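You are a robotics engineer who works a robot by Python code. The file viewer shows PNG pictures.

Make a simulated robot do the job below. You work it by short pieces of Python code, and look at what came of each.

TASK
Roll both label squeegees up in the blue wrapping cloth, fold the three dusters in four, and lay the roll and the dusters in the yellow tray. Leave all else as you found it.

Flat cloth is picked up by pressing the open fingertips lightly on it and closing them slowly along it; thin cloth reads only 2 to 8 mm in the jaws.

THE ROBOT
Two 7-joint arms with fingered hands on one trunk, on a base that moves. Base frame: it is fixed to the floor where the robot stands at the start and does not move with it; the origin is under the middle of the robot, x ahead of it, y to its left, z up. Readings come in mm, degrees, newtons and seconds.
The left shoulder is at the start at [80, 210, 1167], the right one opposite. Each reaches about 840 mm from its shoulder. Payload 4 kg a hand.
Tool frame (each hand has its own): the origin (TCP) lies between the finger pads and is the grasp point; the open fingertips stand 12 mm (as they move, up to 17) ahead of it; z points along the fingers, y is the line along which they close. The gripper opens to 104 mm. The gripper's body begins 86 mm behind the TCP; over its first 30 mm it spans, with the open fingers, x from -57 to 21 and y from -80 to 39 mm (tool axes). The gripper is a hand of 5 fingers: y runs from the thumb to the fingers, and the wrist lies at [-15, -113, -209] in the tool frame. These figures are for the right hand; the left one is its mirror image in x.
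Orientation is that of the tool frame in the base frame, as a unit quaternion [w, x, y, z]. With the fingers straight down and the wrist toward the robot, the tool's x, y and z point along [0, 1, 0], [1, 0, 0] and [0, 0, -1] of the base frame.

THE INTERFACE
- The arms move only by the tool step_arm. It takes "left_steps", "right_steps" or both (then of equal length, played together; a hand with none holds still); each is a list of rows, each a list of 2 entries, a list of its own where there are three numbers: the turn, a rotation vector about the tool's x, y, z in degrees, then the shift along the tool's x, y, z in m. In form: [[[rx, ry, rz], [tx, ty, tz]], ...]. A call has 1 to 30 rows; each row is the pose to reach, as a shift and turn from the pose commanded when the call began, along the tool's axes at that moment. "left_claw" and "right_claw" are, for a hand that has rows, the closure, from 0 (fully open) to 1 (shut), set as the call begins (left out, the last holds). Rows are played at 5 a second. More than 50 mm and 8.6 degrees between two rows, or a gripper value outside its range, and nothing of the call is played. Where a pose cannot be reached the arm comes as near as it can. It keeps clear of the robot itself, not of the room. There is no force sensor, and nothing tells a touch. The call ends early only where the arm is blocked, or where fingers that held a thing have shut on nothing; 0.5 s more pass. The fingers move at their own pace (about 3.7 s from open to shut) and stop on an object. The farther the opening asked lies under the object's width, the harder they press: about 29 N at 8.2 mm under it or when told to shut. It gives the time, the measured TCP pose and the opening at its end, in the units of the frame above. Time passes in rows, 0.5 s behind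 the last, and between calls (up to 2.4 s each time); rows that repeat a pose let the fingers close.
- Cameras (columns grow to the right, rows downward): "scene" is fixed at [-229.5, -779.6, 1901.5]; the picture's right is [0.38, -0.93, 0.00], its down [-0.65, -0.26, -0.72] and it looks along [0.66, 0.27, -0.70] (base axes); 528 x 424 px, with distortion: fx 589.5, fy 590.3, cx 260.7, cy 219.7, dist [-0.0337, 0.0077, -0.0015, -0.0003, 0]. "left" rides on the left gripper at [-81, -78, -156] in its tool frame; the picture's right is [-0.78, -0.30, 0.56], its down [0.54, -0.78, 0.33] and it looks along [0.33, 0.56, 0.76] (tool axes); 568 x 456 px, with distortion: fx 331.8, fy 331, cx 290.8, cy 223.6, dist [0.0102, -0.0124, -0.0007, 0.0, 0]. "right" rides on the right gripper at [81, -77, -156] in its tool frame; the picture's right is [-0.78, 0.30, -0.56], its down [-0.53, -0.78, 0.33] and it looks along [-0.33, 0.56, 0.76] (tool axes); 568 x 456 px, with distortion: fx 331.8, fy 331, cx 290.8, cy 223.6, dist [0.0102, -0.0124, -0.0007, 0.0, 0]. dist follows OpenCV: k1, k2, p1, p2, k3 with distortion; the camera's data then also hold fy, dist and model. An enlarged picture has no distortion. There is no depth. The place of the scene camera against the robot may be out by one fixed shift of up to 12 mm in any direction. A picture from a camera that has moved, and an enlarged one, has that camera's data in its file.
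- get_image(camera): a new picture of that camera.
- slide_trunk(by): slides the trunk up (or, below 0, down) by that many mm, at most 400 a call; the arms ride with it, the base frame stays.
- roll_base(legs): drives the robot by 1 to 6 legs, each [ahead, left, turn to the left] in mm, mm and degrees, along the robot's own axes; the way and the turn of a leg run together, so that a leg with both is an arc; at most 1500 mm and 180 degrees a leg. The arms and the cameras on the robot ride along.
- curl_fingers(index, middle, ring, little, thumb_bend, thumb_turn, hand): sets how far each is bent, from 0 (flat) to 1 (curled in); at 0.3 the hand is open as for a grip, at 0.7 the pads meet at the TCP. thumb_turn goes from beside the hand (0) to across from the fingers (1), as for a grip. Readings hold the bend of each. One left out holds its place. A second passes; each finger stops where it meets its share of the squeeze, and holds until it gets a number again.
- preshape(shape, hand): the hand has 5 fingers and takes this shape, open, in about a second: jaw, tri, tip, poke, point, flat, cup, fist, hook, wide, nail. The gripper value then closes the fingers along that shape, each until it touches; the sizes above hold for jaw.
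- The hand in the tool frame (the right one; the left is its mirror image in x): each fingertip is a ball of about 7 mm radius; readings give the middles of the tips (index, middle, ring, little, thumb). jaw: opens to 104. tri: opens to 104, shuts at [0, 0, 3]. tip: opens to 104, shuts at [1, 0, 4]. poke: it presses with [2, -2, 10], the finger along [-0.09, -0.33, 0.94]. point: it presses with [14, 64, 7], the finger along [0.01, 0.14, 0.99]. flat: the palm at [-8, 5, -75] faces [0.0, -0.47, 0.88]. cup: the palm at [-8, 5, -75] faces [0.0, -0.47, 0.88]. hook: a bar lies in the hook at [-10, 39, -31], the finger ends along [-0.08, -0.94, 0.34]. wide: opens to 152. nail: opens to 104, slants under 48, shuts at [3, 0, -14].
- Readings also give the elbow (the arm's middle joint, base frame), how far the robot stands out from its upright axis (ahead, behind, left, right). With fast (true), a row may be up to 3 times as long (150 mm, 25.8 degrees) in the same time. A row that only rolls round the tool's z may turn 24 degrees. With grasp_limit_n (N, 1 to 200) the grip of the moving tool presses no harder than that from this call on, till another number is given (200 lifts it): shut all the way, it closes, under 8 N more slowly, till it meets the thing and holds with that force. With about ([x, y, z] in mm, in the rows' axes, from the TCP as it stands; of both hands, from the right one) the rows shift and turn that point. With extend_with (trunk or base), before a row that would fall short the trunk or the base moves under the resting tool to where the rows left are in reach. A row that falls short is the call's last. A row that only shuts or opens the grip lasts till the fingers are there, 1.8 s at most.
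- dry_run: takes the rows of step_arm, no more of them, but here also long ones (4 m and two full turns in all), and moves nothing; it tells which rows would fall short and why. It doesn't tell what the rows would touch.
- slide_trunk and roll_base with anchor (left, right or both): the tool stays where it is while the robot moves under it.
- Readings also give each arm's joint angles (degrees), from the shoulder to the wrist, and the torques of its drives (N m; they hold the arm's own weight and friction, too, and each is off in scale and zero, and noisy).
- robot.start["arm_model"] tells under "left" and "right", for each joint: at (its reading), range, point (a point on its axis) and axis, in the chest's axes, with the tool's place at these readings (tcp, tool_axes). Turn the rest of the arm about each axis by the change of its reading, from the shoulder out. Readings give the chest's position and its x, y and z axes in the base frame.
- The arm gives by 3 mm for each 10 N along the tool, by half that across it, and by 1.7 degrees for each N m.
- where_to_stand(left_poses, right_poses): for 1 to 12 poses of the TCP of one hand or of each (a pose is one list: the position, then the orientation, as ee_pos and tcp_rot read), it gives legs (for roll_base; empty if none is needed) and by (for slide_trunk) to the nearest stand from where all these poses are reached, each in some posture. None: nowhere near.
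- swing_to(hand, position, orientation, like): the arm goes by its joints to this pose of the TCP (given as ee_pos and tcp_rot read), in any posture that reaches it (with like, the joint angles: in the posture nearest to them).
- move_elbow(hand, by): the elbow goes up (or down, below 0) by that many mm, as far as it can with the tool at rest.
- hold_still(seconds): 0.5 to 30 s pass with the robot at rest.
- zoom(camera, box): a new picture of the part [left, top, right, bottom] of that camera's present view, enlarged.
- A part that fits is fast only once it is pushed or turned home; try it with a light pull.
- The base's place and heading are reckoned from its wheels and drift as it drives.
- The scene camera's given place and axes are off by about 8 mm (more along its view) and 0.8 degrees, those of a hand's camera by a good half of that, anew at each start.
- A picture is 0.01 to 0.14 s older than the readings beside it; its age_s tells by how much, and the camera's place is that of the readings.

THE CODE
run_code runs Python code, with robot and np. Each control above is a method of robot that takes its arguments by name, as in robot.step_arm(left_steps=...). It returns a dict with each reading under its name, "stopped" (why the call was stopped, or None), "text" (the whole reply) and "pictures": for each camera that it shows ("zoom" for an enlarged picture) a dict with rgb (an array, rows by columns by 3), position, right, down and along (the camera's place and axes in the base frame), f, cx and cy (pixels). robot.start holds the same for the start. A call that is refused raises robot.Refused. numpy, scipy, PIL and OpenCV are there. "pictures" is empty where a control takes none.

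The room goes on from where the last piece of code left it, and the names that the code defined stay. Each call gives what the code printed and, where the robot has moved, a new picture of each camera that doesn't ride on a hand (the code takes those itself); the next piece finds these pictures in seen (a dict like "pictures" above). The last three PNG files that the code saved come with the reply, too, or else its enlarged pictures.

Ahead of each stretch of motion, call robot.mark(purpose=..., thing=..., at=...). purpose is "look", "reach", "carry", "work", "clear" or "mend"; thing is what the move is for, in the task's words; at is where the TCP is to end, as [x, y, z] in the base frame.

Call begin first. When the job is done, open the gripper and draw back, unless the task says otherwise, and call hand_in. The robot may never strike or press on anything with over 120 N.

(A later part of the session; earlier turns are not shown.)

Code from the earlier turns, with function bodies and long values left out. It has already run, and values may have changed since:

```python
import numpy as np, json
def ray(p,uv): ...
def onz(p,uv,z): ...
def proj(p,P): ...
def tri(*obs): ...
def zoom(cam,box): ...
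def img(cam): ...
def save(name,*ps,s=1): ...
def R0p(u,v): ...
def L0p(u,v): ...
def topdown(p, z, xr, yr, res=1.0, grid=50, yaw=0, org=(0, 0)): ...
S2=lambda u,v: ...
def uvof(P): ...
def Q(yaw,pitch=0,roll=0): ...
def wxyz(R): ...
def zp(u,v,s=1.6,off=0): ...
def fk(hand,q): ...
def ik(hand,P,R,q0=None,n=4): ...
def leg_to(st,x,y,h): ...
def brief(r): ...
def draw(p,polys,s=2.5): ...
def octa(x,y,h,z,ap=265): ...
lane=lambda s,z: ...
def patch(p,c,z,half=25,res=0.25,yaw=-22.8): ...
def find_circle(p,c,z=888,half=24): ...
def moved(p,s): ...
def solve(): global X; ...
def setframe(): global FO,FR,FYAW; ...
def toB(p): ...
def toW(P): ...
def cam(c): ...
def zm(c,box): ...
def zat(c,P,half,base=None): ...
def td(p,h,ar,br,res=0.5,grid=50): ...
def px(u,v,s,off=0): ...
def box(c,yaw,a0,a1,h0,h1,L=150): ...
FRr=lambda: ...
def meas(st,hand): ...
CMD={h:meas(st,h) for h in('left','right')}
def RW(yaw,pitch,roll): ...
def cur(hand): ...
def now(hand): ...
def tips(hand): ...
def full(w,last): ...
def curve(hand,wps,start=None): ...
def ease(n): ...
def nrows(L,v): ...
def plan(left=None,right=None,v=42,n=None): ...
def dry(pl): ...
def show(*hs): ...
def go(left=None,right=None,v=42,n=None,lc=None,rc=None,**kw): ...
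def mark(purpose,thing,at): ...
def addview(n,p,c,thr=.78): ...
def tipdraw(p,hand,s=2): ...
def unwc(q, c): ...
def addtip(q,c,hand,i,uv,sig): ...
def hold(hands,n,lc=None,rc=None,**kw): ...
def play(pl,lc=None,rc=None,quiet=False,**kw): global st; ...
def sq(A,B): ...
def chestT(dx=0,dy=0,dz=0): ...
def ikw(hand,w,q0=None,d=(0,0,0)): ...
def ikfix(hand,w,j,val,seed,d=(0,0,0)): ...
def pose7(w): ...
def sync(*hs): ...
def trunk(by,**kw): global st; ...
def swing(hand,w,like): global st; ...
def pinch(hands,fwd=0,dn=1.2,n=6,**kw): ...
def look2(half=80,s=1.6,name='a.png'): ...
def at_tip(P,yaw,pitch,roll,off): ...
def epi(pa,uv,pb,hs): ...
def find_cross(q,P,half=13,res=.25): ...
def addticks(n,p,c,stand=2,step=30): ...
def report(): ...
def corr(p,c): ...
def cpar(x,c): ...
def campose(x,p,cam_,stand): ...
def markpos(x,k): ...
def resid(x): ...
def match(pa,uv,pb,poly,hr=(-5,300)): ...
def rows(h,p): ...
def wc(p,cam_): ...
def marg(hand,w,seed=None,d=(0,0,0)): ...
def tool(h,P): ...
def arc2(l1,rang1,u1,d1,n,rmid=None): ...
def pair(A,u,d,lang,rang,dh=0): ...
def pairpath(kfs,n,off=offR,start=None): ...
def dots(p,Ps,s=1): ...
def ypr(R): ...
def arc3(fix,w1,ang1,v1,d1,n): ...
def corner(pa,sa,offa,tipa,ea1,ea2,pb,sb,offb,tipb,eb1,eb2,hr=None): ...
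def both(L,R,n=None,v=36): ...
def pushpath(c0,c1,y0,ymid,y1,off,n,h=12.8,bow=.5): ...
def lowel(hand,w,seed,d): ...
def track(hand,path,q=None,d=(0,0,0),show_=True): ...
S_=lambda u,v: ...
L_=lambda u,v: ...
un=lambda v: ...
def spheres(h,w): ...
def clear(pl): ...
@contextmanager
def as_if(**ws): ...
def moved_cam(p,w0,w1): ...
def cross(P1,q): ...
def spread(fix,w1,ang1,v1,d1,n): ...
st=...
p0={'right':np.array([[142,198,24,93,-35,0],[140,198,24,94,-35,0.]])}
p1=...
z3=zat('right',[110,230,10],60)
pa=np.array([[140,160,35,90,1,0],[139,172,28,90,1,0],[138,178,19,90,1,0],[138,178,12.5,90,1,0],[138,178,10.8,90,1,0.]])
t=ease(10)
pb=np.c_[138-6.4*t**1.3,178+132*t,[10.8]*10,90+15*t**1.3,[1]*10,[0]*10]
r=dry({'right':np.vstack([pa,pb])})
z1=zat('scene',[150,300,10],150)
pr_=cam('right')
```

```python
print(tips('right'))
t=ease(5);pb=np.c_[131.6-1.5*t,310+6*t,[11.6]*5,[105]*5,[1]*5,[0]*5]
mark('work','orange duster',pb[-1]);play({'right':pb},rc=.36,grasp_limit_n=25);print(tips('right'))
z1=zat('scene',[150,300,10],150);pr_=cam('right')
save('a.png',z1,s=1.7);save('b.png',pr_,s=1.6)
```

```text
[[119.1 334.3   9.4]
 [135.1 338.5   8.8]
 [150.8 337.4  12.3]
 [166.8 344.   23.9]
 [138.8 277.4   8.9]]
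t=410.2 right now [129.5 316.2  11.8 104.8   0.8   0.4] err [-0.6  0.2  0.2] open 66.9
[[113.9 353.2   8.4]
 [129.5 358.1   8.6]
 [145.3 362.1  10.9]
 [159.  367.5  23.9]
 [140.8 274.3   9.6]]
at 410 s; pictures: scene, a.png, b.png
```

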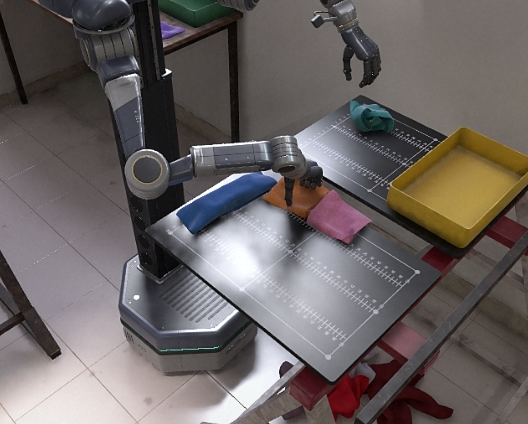

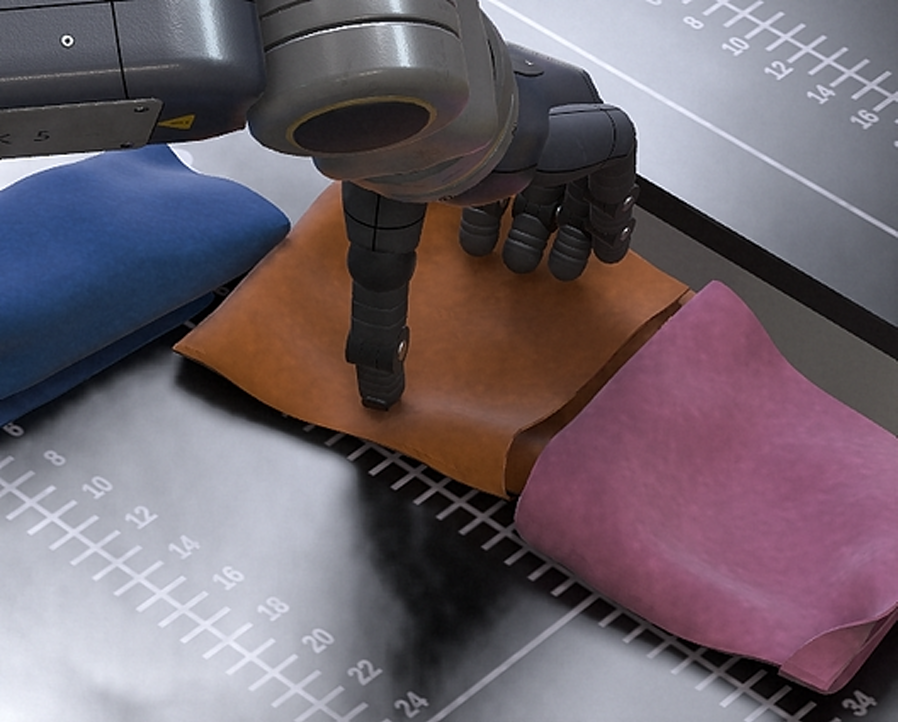

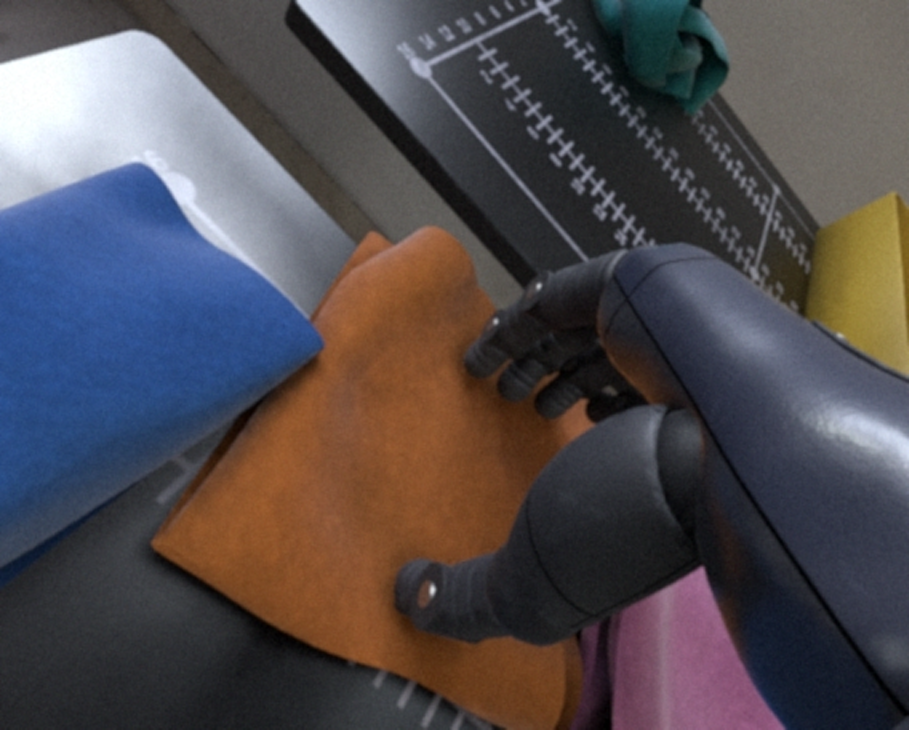

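```python
zs=zat('scene',[50,760,25],95);zr=zat('right',[50,750,25],110);zl=zat('left',[40,770,25],125)
save('a.png',zs,s=2);save('b.png',zr,zl,s=1.6)
print(zr['position'],zl['position'])
```

```text
[ 75.2 221.2 160.6] [-32.7 559.4 326.5]
at 410 s; pictures: a.png, b.png
```

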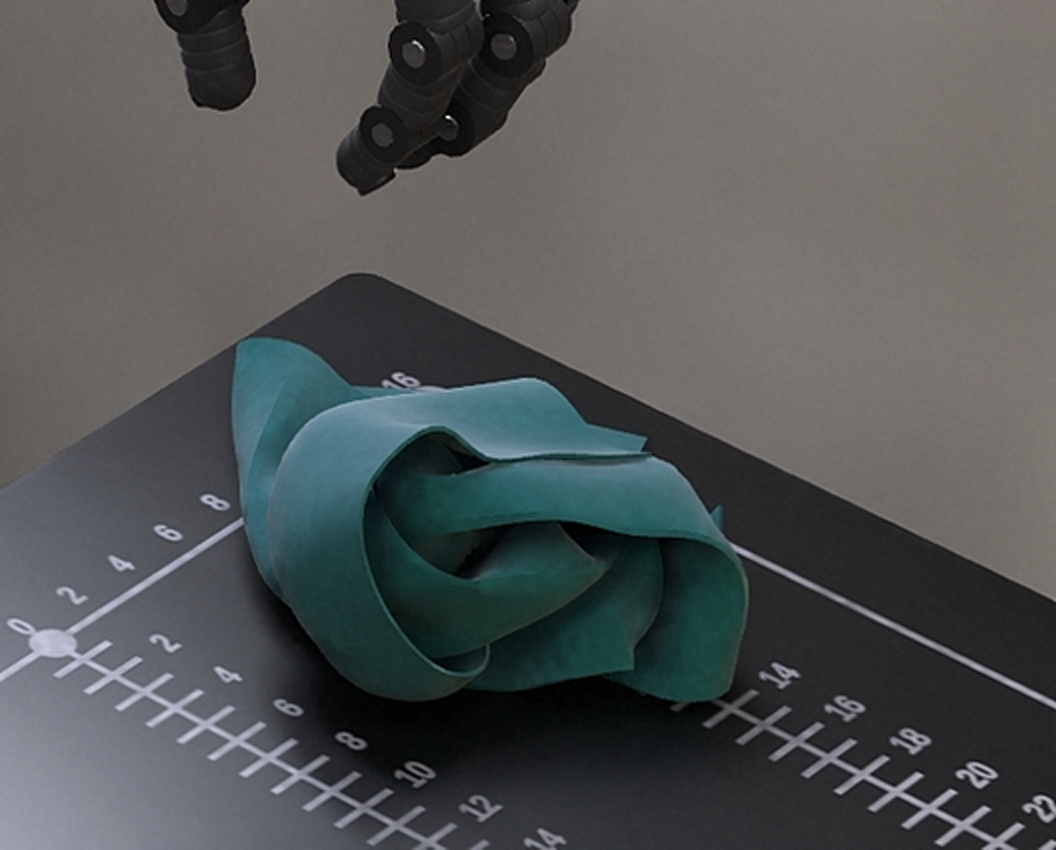

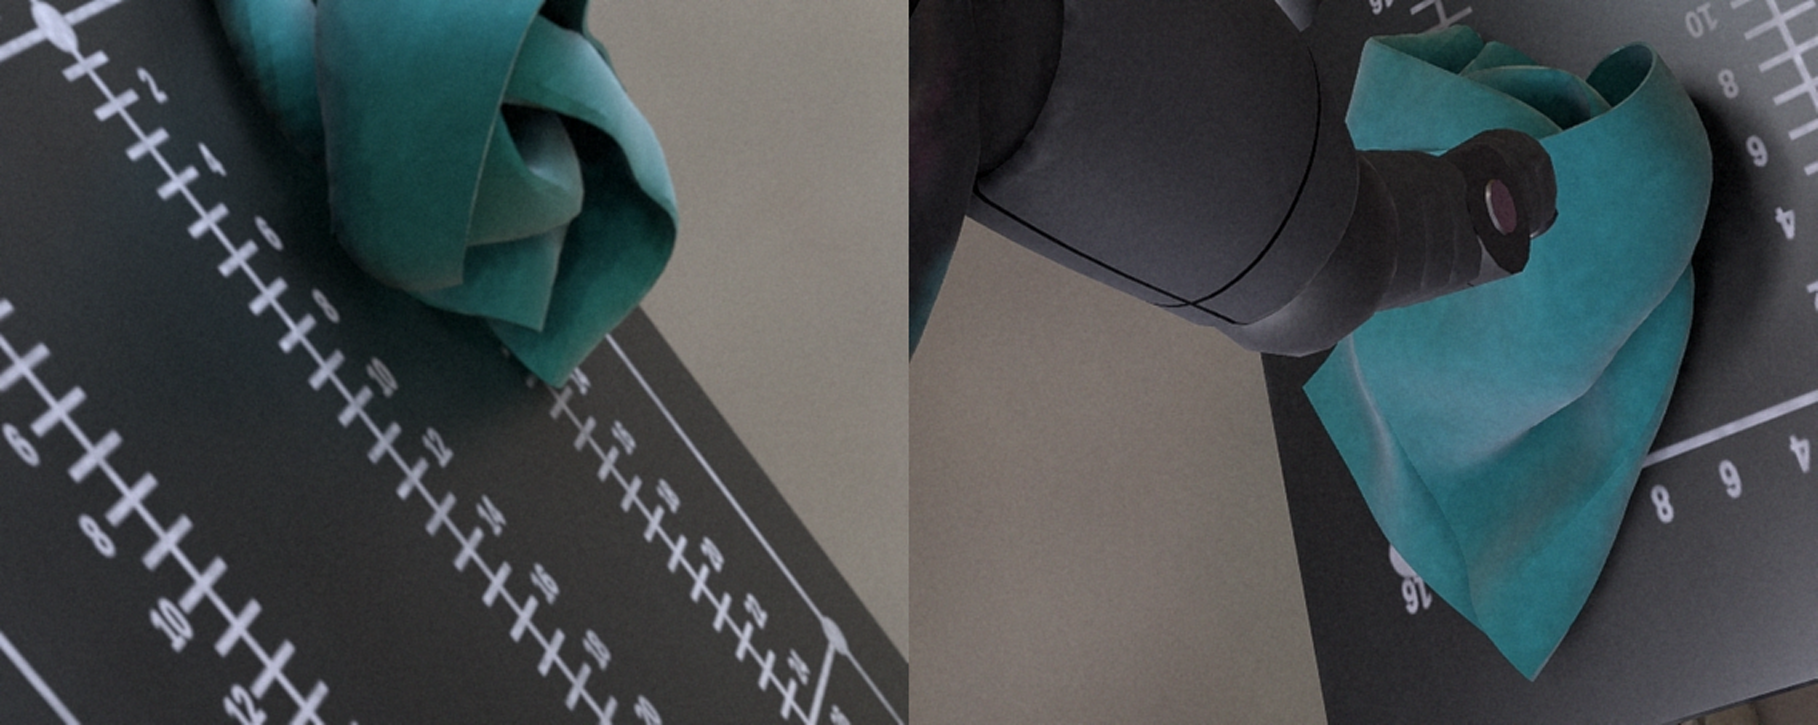

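```python
S=lambda u,v:(zs,px(u,v,2)); Rr_=lambda u,v:(zr,px(u,v,1.6)); L_=lambda u,v:(zl,px(u,v,1.6,909))
print('A',tri(S(632,668),Rr_(541,330)))
print('far tip',tri(S(646,438),L_(1303,387)))
print('tongue',tri(S(238,343),L_(1533,680)))
print('outer foot',tri(S(725,698),Rr_(560,386)),tri(S(725,698),L_(1462,26)))
print('outer top',tri(S(738,552),Rr_(672,215)),tri(S(738,552),L_(1368,39)))
print('beak',tri(S(612,562),Rr_(580,210)))
print('loop',tri(S(488,660),Rr_(462,282)),tri(S(420,700),L_(1648,45)))
poly=[px(*q,1.6) for q in [(541,330),(555,280),(561,230)]]
for q in [(628,635),(635,605)]: print('A up',match(zs,px(*q,2),zr,poly,(0,60)))
poly=[px(*q,1.6) for q in [(541,330),(480,317),(430,308),(410,293)]]
for q in [(590,677),(540,687),(490,690)]: print('A low',match(zs,px(*q,2),zr,poly,(-10,40)))
poly=[px(*q,1.6,909) for q in [(1648,45),(1652,70),(1620,103),(1562,132),(1440,153),(1355,150)]]
for q in [(400,630),(368,550),(370,485),(405,440),(440,428),(470,447),(500,460),(570,456),(650,454)]: print('top edge',q,match(zs,px(*q,2),zl,poly,(0,110)))
save('a.png',zat('scene',[105,730,25],45),zat('right',[105,730,25],45),s=1.6);save('b.png',zat('left',[105,740,30],55),s=1.6)
```

```text
A (array([120.4, 712.5,   9.1]), [1.5, 1.5])
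far tip (array([ 52.3, 813.2,  -0.5]), [1.3, 1.3])
tongue (array([-37.8, 749.2,  17.2]), [1.6, 1.6])
outer foot (array([136.6, 732.7,  -1.8]), [1.2, 1.2]) (array([136.4, 725.7,   0. ]), [4.4, 4.4])
outer top (array([124.2, 744.9,  34. ]), [1.6, 1.6]) (array([127.9, 736.9,  36.1]), [2.1, 2.1])
beak (array([104.8, 720.7,  28.9]), [2.1, 2.1])
loop (array([ 96.7, 683.5,  12.5]), [2.8, 2.8]) (array([ 92.6, 661. ,  13.3]), [0.7, 0.7])
A up (array([114.2, 717.3,  15.5]), np.float64(0.2))
A up (array([109.5, 726.1,  18. ]), np.float64(0.4))
A low (array([108.1, 712.9,   1.8]), np.float64(8.3))
A low (array([ 93., 715., -10.]), np.float64(2.7))
A low (array([ 90.9, 694.6,  -1.8]), np.float64(7.8))
top edge (400, 630) (array([ 79.3, 666.6,  24.7]), np.float64(0.1))
top edge (368, 550) (array([ 70.4, 660.5,  47.2]), np.float64(0.2))
top edge (370, 485) (array([ 64.5, 666.1,  61. ]), np.float64(0.1))
top edge (405, 440) (array([ 64.3, 679.1,  68. ]), np.float64(0.3))
top edge (440, 428) (array([ 67.3, 689.6,  68. ]), np.float64(0.1))
top edge (470, 447) (array([ 71.5, 697.9,  60.5]), np.float64(0.2))
top edge (500, 460) (array([ 75.4, 706.5,  54.5]), np.float64(0.3))
top edge (570, 456) (array([ 83.8, 725.5,  50.8]), np.float64(0.4))
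top edge (650, 454) (array([ 94.6, 745.6,  47. ]), np.float64(8.7))
at 410 s; pictures: a.png, b.png
```

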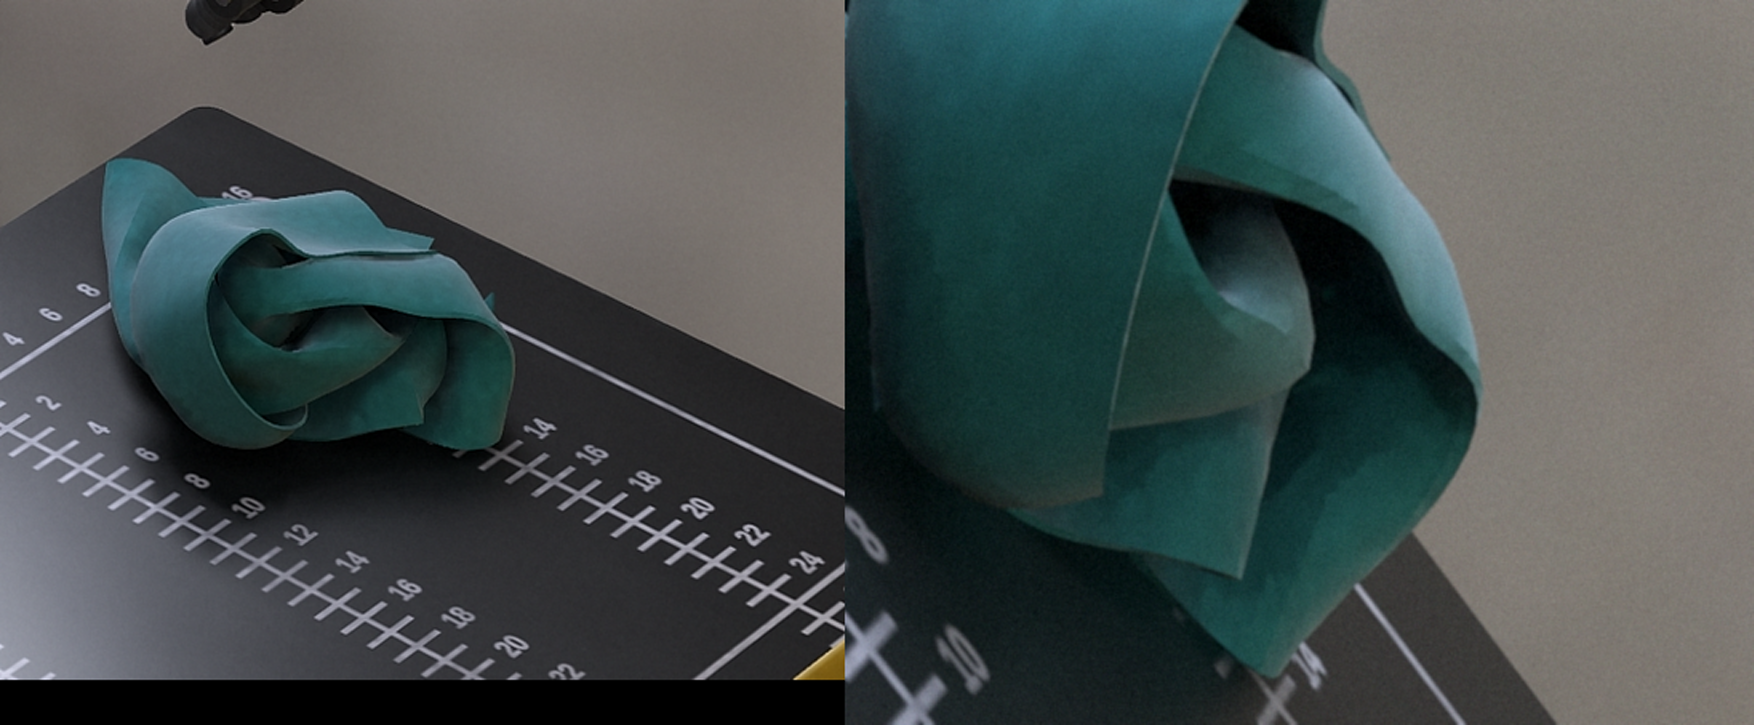

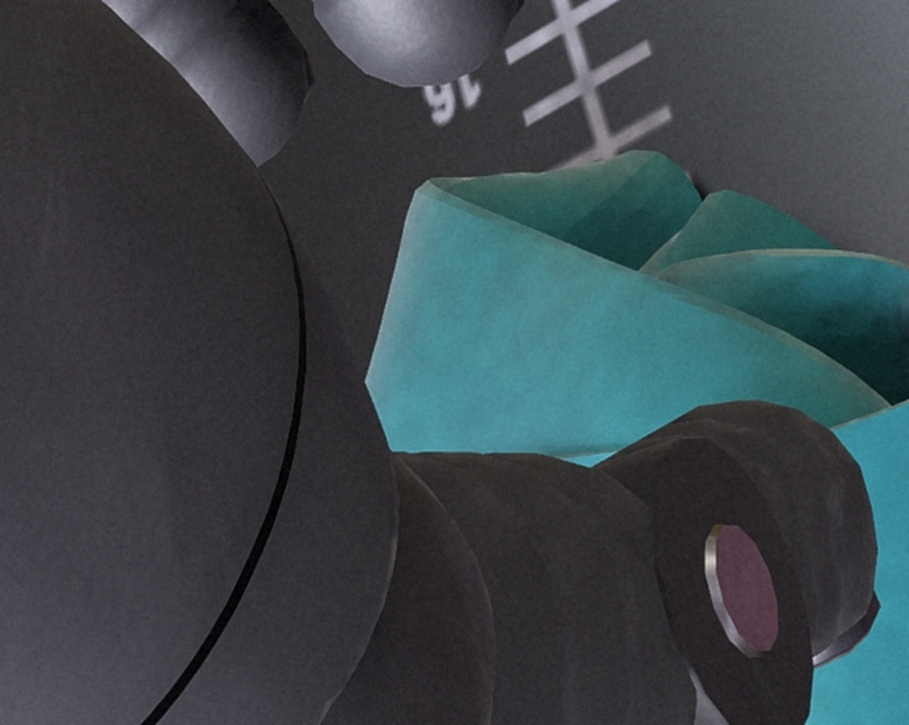

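```python
for y in (-110,-90,-70,-50,50,70):
    print(y,[marg('left',np.array([58,688,62,y,p,0.])) for p in (0,15)])
print(td.__name__)
im=td(zl,62,(0,130),(630,780),.2,20);save('a.png',im)
# the wall: floor line in the scene picture
ps=cam('scene');hf=-toB([0,0,0])[2]
for q in [(180,125),(235,163),(280,198)]: print(np.round(onz(ps,q,hf)))
```

```text
-110 [(26, array([  68.,   91., -121.,   64.,  137.,  -85., -131.]), array([-151.,  754.,  414.])), (12, array([  62.,   83., -122.,   43.,  145., -103., -139.]), array([-121.,  743.,  374.]))]
-90 [(25, array([  75.,   90., -119.,   69.,  139.,  -76., -116.]), array([-191.,  762.,  410.])), (22, array([  74.,   80., -111.,   53.,  140.,  -93., -122.]), array([-187.,  758.,  352.]))]
-70 [(24, array([  83.,   91., -119.,   77.,  140.,  -63., -102.]), array([-229.,  765.,  413.])), (21, array([  86.,   79., -110.,   65.,  141.,  -78., -109.]), array([-248.,  760.,  348.]))]
-50 [(18, array([  89.,   93., -121.,   86.,  141.,  -48.,  -87.]), array([-260.,  762.,  427.])), (11, array([  96.,   82., -115.,   78.,  146.,  -58.,  -99.]), array([-299.,  755.,  364.]))]
50 [(22, array([  85.,   91., -123.,  116.,   32.,  -62.,  103.]), array([-240.,  764.,  416.])), (18, array([  88.,   80., -129.,  121.,    3.,  -74.,  112.]), array([-256.,  761.,  360.]))]
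70 [(25, array([  82.,   79., -114.,  114.,   34.,  -84.,  110.]), array([-227.,  761.,  351.])), (18, array([  80.,   70., -120.,  116.,   10.,  -97.,  116.]), array([-216.,  749.,  305.]))]
td
[-1356.  1068.  -883.]
[-897. 1051. -883.]
[-549. 1018. -883.]
at 410 s; pictures: a.png
```

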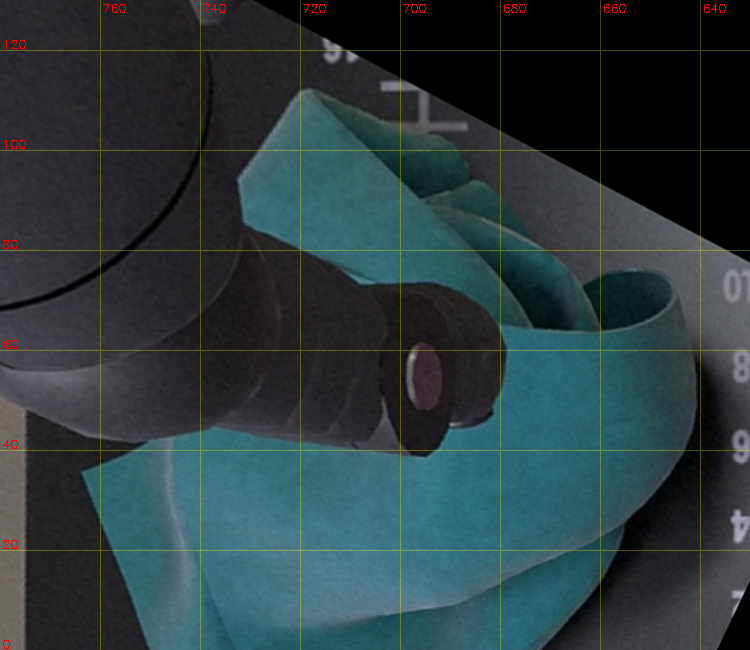

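```python
r=robot.dry_run(left_steps=[[[0,0,0],[0,0,0]]]);print(r['text'])
print(np.round([toB(t) for t in tips('left')]))
```

```text
every row is in reach
left fingertips at the last pose, as now bent (base frame): [[1193.0, -503.0, 1048.0], [1209.0, -510.0, 1048.0], [1224.0, -515.0, 1052.0], [1237.0, -522.0, 1064.0], [1214.0, -462.0, 1049.0]]
[[1196. -504. 1049.]
 [1211. -510. 1047.]
 [1227. -516. 1051.]
 [1240. -523. 1064.]
 [1217. -463. 1049.]]
at 410 s; pictures: scene
```

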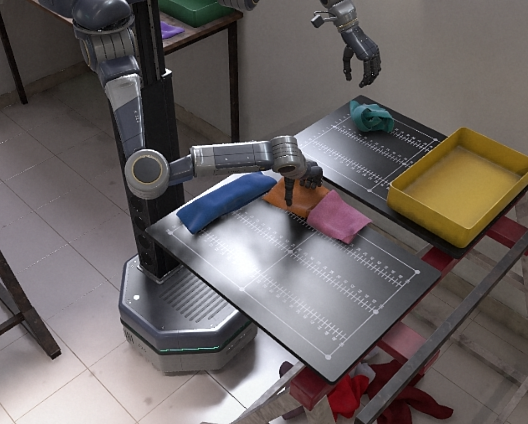

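```python
CMD['left']=meas(st,'left');print(cur('left'))
Lp=plan(left=[[47,665,135,-45,3,0],[48,682,100,-76,0,0],[48,682,61,-78,0,0]],v=40)['left']
n=len(Lp)
Rp=plan(right=[[130,312,45,103,1,0],[150,230,115,80,0,8],[195,90,160,35,0,50],[215,-10,170,10,0,84]],v=44)['right']
print(n,len(Rp))
n=max(n,len(Rp))
Lp=plan(left=[[47,665,135,-45,3,0],[48,682,100,-76,0,0],[48,682,61,-78,0,0]],n=n)['left']
Rp=plan(right=[[130,312,45,103,1,0],[150,230,115,80,0,8],[195,90,160,35,0,50],[215,-10,170,10,0,84]],n=n)['right']
pl={'left':Lp,'right':Rp}
r=dry(pl);print('short' in r['text']);track('left',Lp[::2]);track('right',Rp[::2]);print(marg('right',Rp[-1]))
```

```text
[ 45.4 639.2 169.7   1.7  -0.1  -0.4]
15 20
every row is in reach
left fingertips at the last pose, as now bent (base frame): [[1225.0, -493.0, 940.0], [1221.0, -510.0, 940.0], [1218.0, -526.0, 944.0], [1214.0, -540.0, 956.0], [1269.0, -507.0, 941.0]]
right fingertips at the last pose, as now bent (base frame): [[540.0, -444.0, 1058.0], [538.0, -443.0, 1041.0], [533.0, -442.0, 1025.0], [519.0, -441.0, 1012.0], [554.0, -362.0, 1052.0]]
False
left lowest elbow [-251.  760.  349.] last [-251.  760.  349.] [  87.   80. -102.   77.  120.  -78.  -98.]
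right lowest elbow [-129. -108.  154.] last [-129. -108.  154.] [ 62.  37. -38.  61. 106. -90.  -3.]
(24, array([ 61.,  36., -35.,  60., 105., -91.,  -2.]), array([-128., -101.,  150.]))
at 410 s; pictures: scene
```

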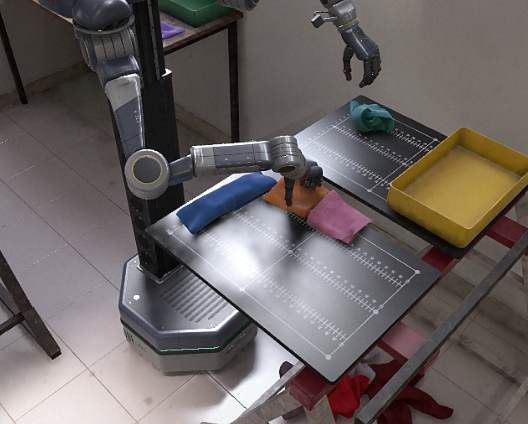

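```python
mark('reach','teal duster',Lp[-1]);play(pl,lc=.58)
print(tips('left'))
zs=zat('scene',[50,700,45],80);zl=zat('left',[50,685,55],60)
save('a.png',zs,zl,s=1.6);save('b.png',zat('scene',[150,320,10],150),s=1.7)
```

```text
t=415.3 left now [ 48.4 679.6  62.1 -77.8  -0.2  -0. ] err [ 0.4 -2.4  1.1] open 42.7
t=415.3 right now [214.6  -9.7 169.9   6.8  -3.3  83.8] err [-0.4  0.3 -0.1] open 65.3
[[ 48.3 649.5  58.2]
 [ 65.4 653.2  57.5]
 [ 80.2 656.3  61.5]
 [ 97.4 656.6  74.2]
 [ 42.6 707.7  59.2]]
at 415 s; pictures: scene, a.png, b.png
```

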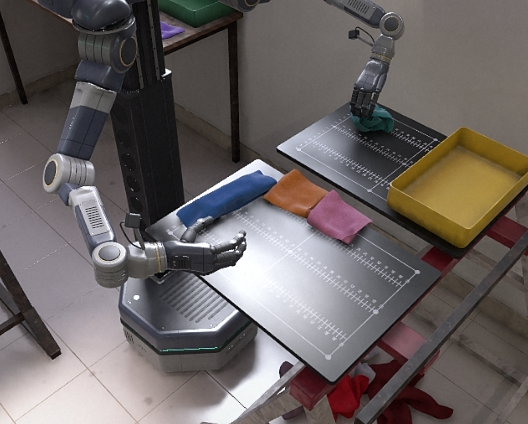

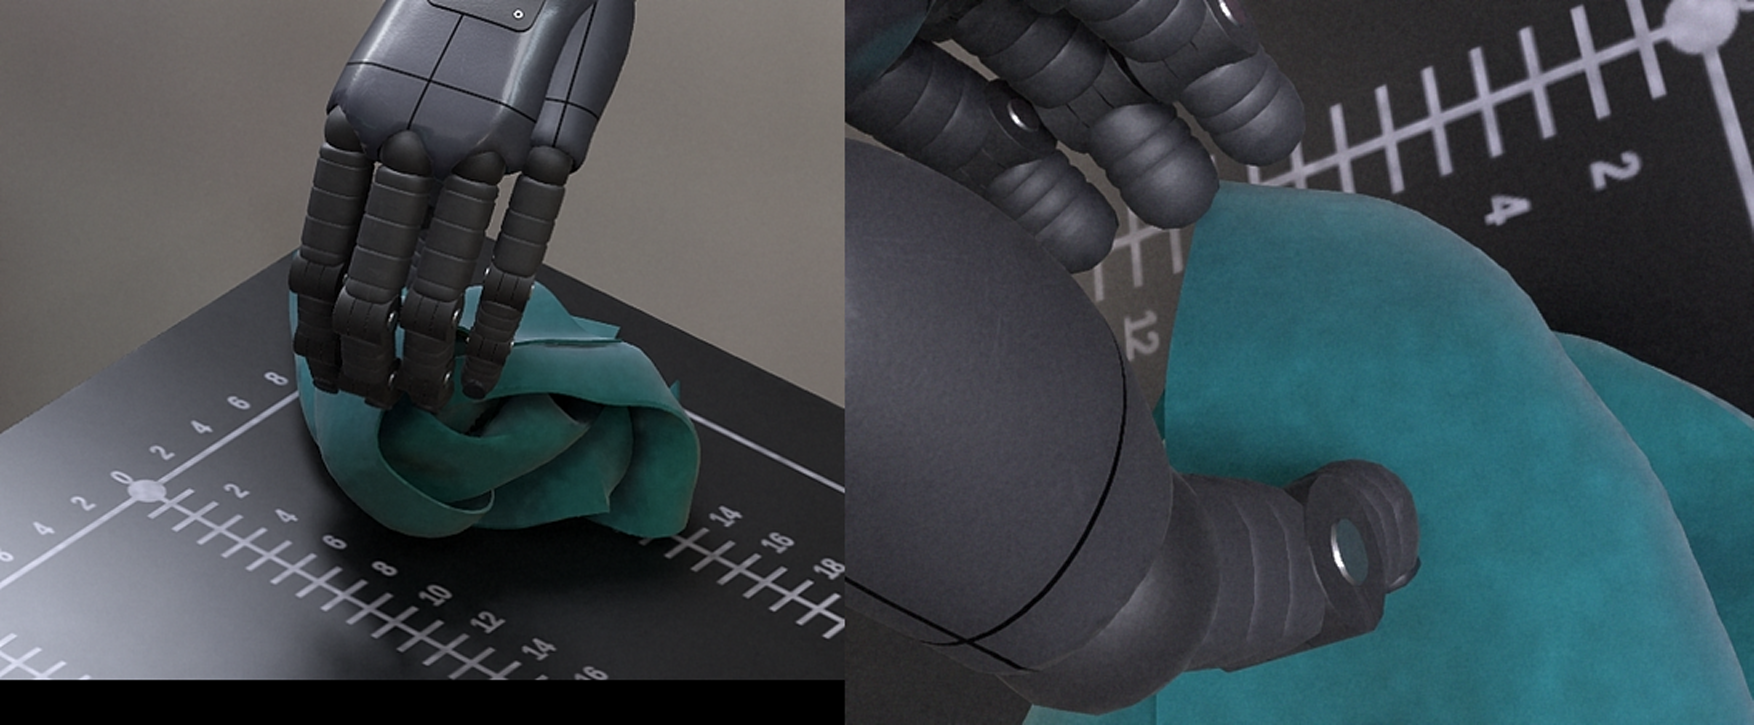

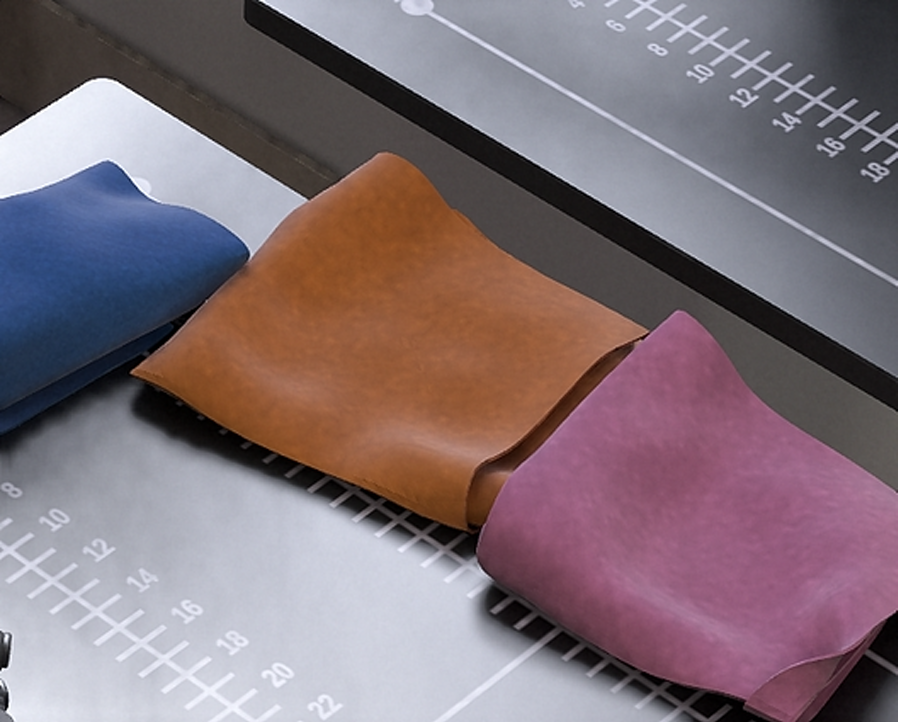

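```python
c=cur('left');w=c+[0,1,-4,0,0,0]
Lw=[[55,683,150,-78,4,0],[75,660,280,-78,14,0],[115,570,390,-78,26,0],[165,380,445,-78,30,0],[205,175,455,-78,30,0]]
with as_if(left=w): Lp=plan(left=Lw,v=44)['left']
r=dry({'left':np.vstack([[w],Lp])});print(len(Lp),'short' in r['text']);track('left',Lp[::2]);print(marg('left',Lp[-1]))
if 'short' not in r['text']:
    mark('reach','teal duster',w);play({'left':np.array([w]*7)},lc=1,grasp_limit_n=12)
    save('a.png',zat('scene',[50,700,45],80),zat('left',[50,685,55],60),s=1.6)
```

```text
every row is in reach
left fingertips at the last pose, as now bent (base frame): [[689.0, -452.0, 1347.0], [686.0, -469.0, 1347.0], [685.0, -485.0, 1350.0], [686.0, -502.0, 1362.0], [738.0, -467.0, 1319.0]]
21 False
left lowest elbow [-250.  759.  347.] last [  6. 613. 508.] [ 25. 112. -80.  74. 145. -47. -38.]
(32, array([ 16.,  92., -52.,  74., 106., -65., -23.]), array([ 47., 577., 397.]))
t=417.2 left now [ 48.3 681.1  57.6 -77.8  -0.2  -0. ] err [ 0.3 -1.9  0.6] open 0.0
at 418 s; pictures: scene, a.png
```

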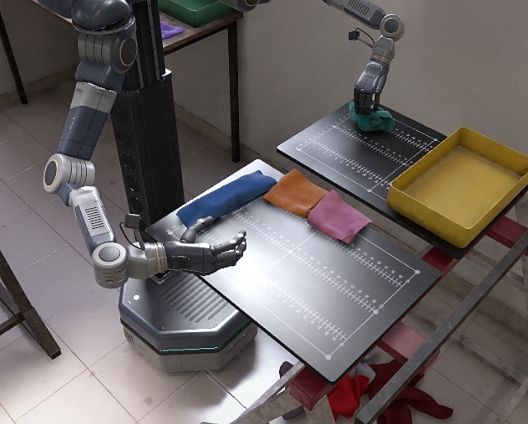

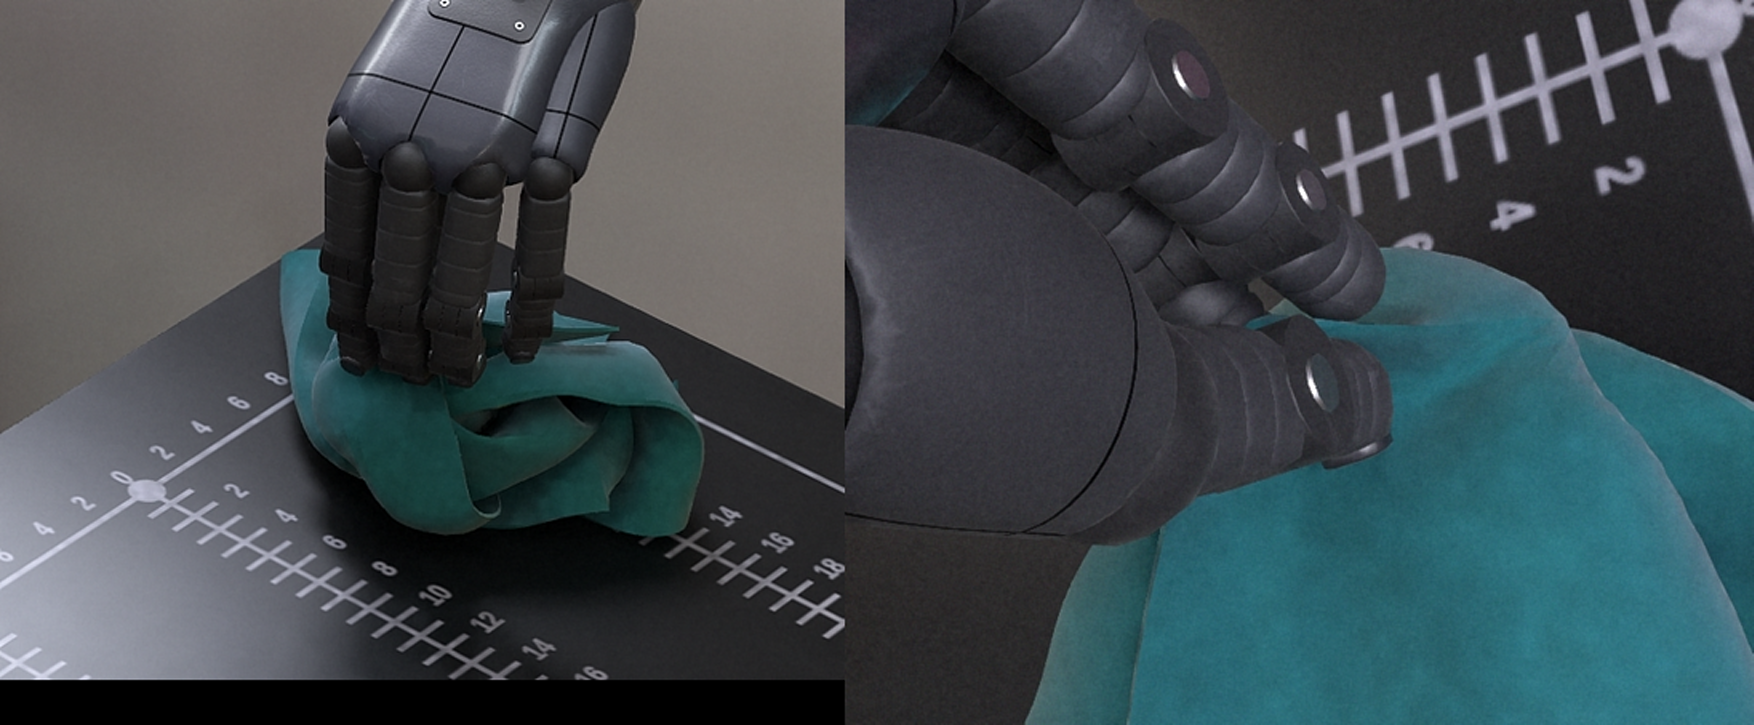

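```python
pl=plan(left=Lw,v=44);pl['right']=np.array([cur('right')]*len(pl['left']))
mark('carry','teal duster',pl['left'][-1]);play(pl,rc=.72)
```

```text
t=422.8 left now [207.  172.4 452.6 -77.7  29.8   0.1] err [ 2.  -2.6 -2.4] open 0.0
t=422.8 right now [215.  -10.6 169.7   8.1  -2.   84. ] err [ 0.  -0.6 -0.3] open 29.8
at 423 s; pictures: scene
```

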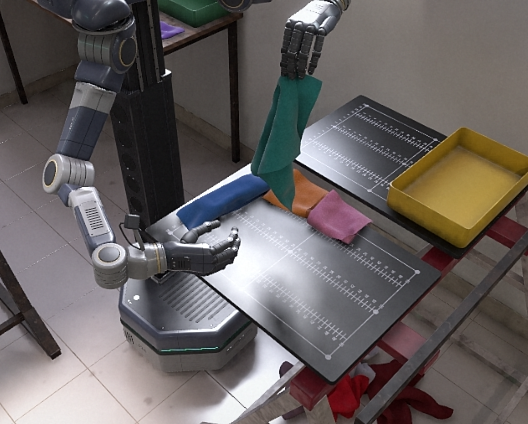

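```python
z1=zat('scene',[205,175,290],250);pl_=cam('left');pr_=cam('right')
save('a.png',z1,s=1.7);save('b.png',pl_,pr_,s=1.6)
```

```text
at 425 s; pictures: a.png, b.png
```

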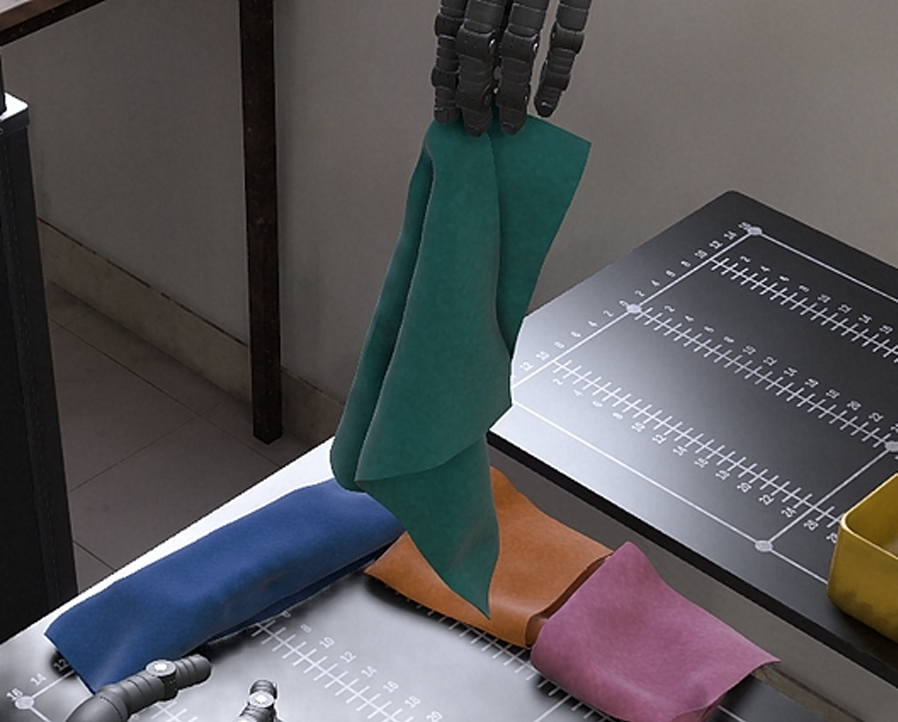

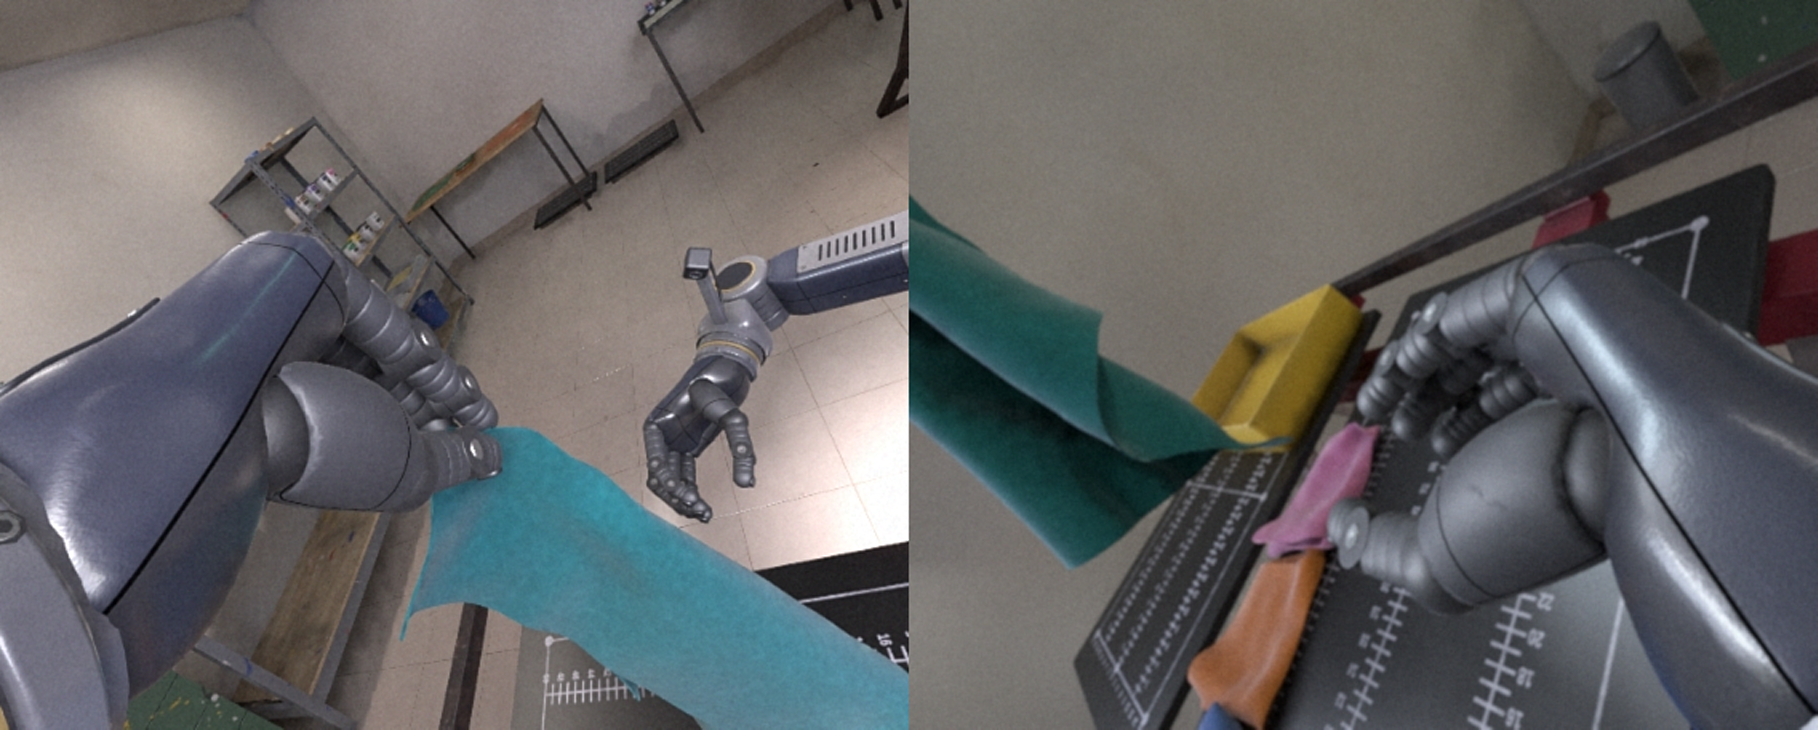

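```python
zs=zat('scene',[205,165,200],125);zr=zat('right',[205,165,200],120)
save('a.png',zs,zr,s=1.6)
print('C2',tri((z1,px(511,403,1.7)),(pr_,px(1102,312,1.6,909))))
print('C3',tri((z1,px(489,619,1.7)),(pr_,px(1295,441,1.6,909))))
print('T',tri((z1,px(591,143,1.7)),(pl_,px(402,641,1.6))))
```

```text
C2 (array([250.3, 181.2, 272.4]), [9.4, 9.4])
C3 (array([249.5, 170.1, 124.1]), [2.3, 2.3])
T (array([248. , 226.8, 425.7]), [1.0, 1.0])
at 426 s; pictures: a.png
```

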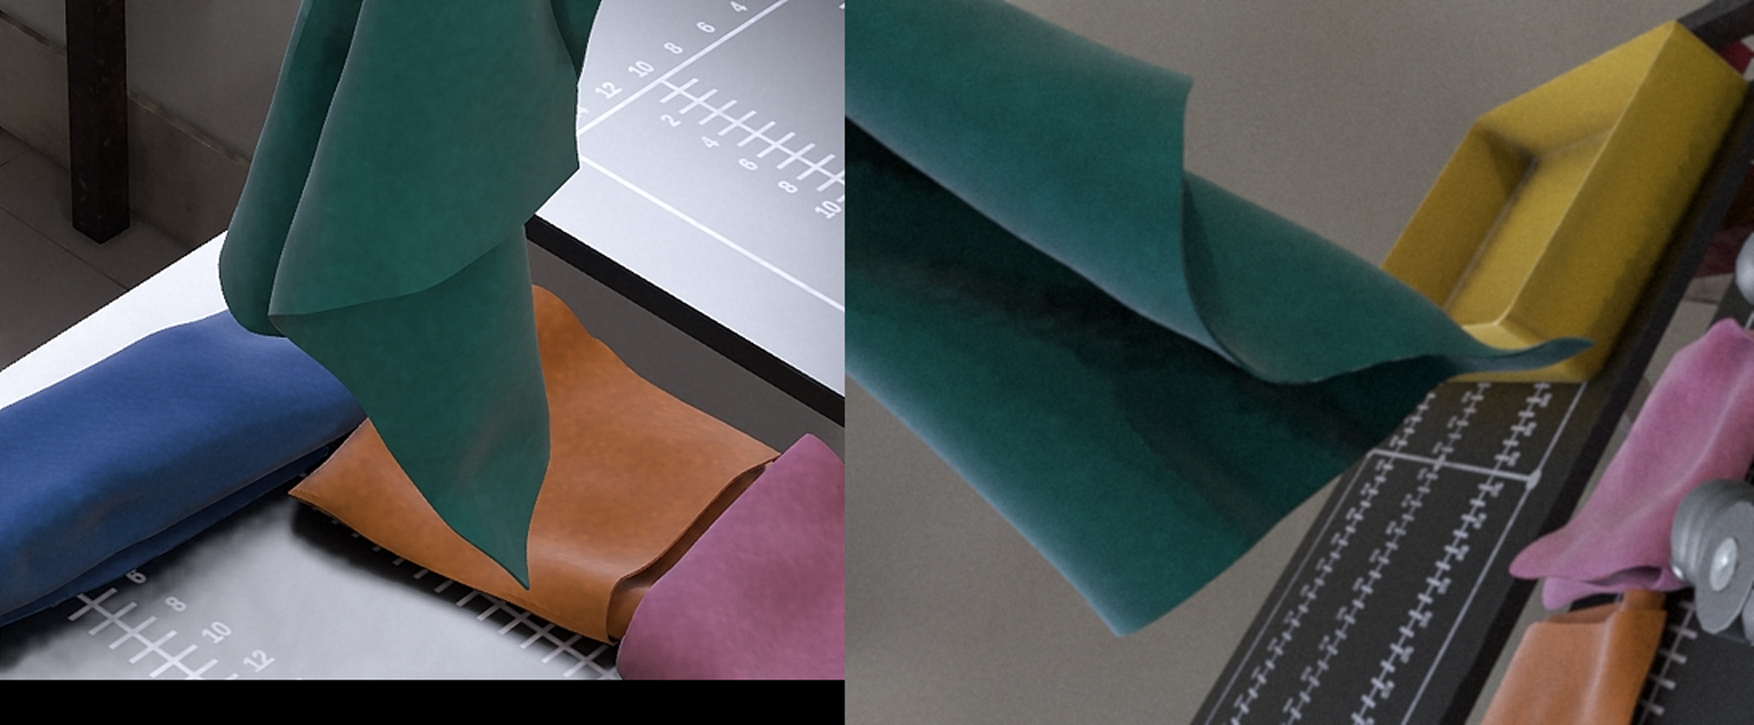

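```python
zs=zat('scene',[240,165,150],60);zr=zat('right',[240,165,150],60)
save('a.png',zs,zr,s=1.6)
```

```text
at 426 s; pictures: a.png
```

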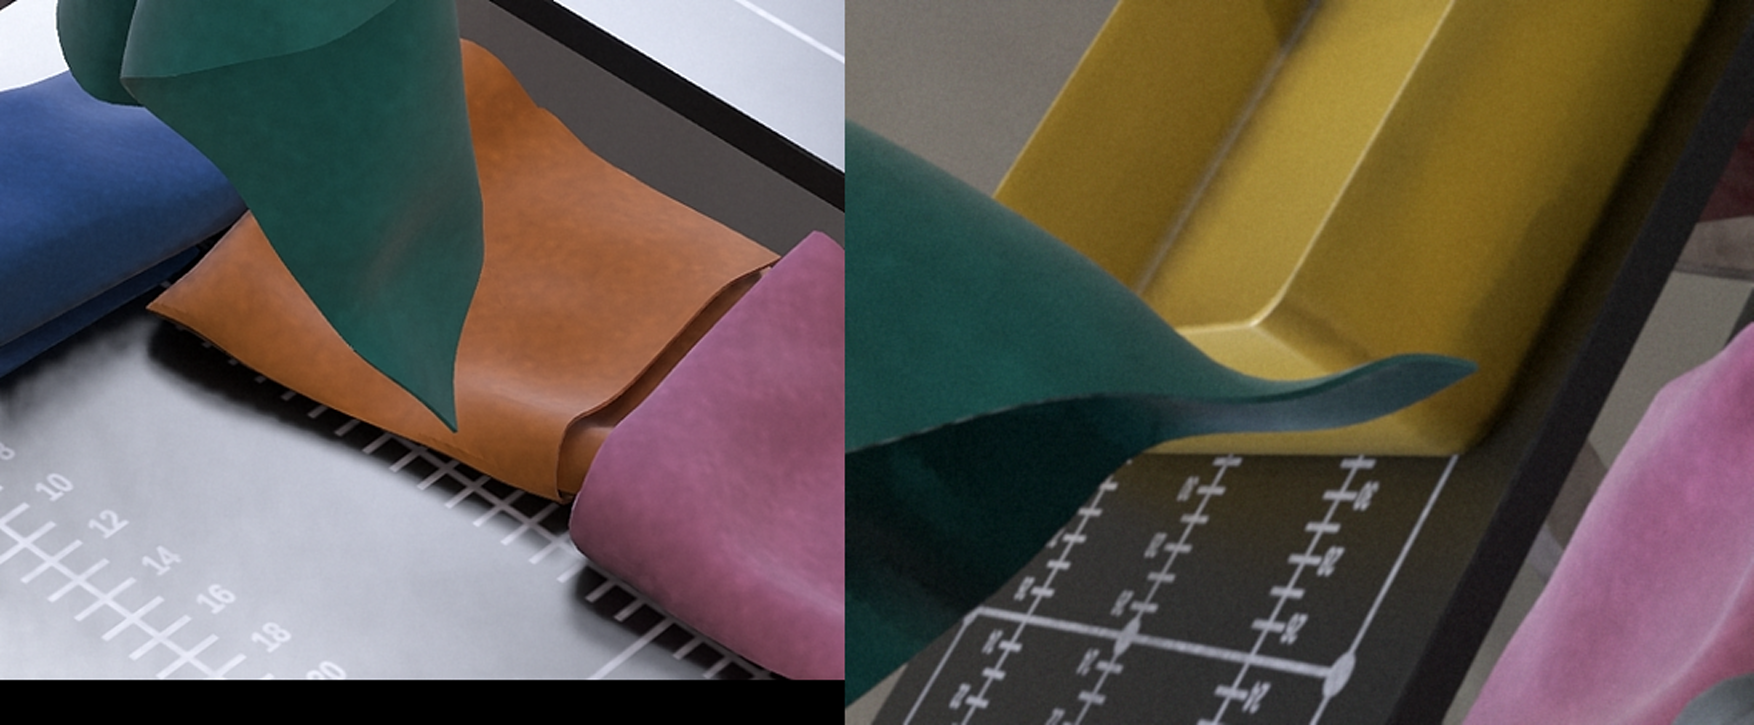

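```python
T,E=corner(zs,1.6,0,(456,432),[(410,393),(360,355),(305,297),(250,210)],[(454,370),(468,315),(483,250)],
  zr,1.6,844.8,(1476,368),[(1420,356),(1380,363),(1320,388),(1260,399),(1180,396),(1100,395),(1000,412),(900,435)],[(1420,403),(1350,427),(1250,434),(1160,442),(1100,490),(1050,545)])
print(now('left'),st['time_s'])
```

```text
tip [251.7 164.2 129.5] [1.0, 1.0]
e1 [244.  155.6 144. ] [-7.7 -8.7 14.5] 0.3
e1 [234.  148.7 154. ] [-17.7 -15.6  24.5] 0.1
e1 [223.6 140.4 170.7] [-28.1 -23.9  41.3] 0.2
e1 [209.3 136.3 191. ] [-42.4 -27.9  61.5] 0.5
e2 [239.9 176.1 135.2] [-11.8  11.9   5.8] 0.6
e2 [234.5 186.5 142.7] [-17.2  22.3  13.3] 0.4
e2 [227.9 198.5 151.7] [-23.8  34.3  22.2] 0.5
[207.  172.4 452.6 -77.7  29.8   0.1] 422.8
at 426 s; pictures: none, as the robot has not moved
```

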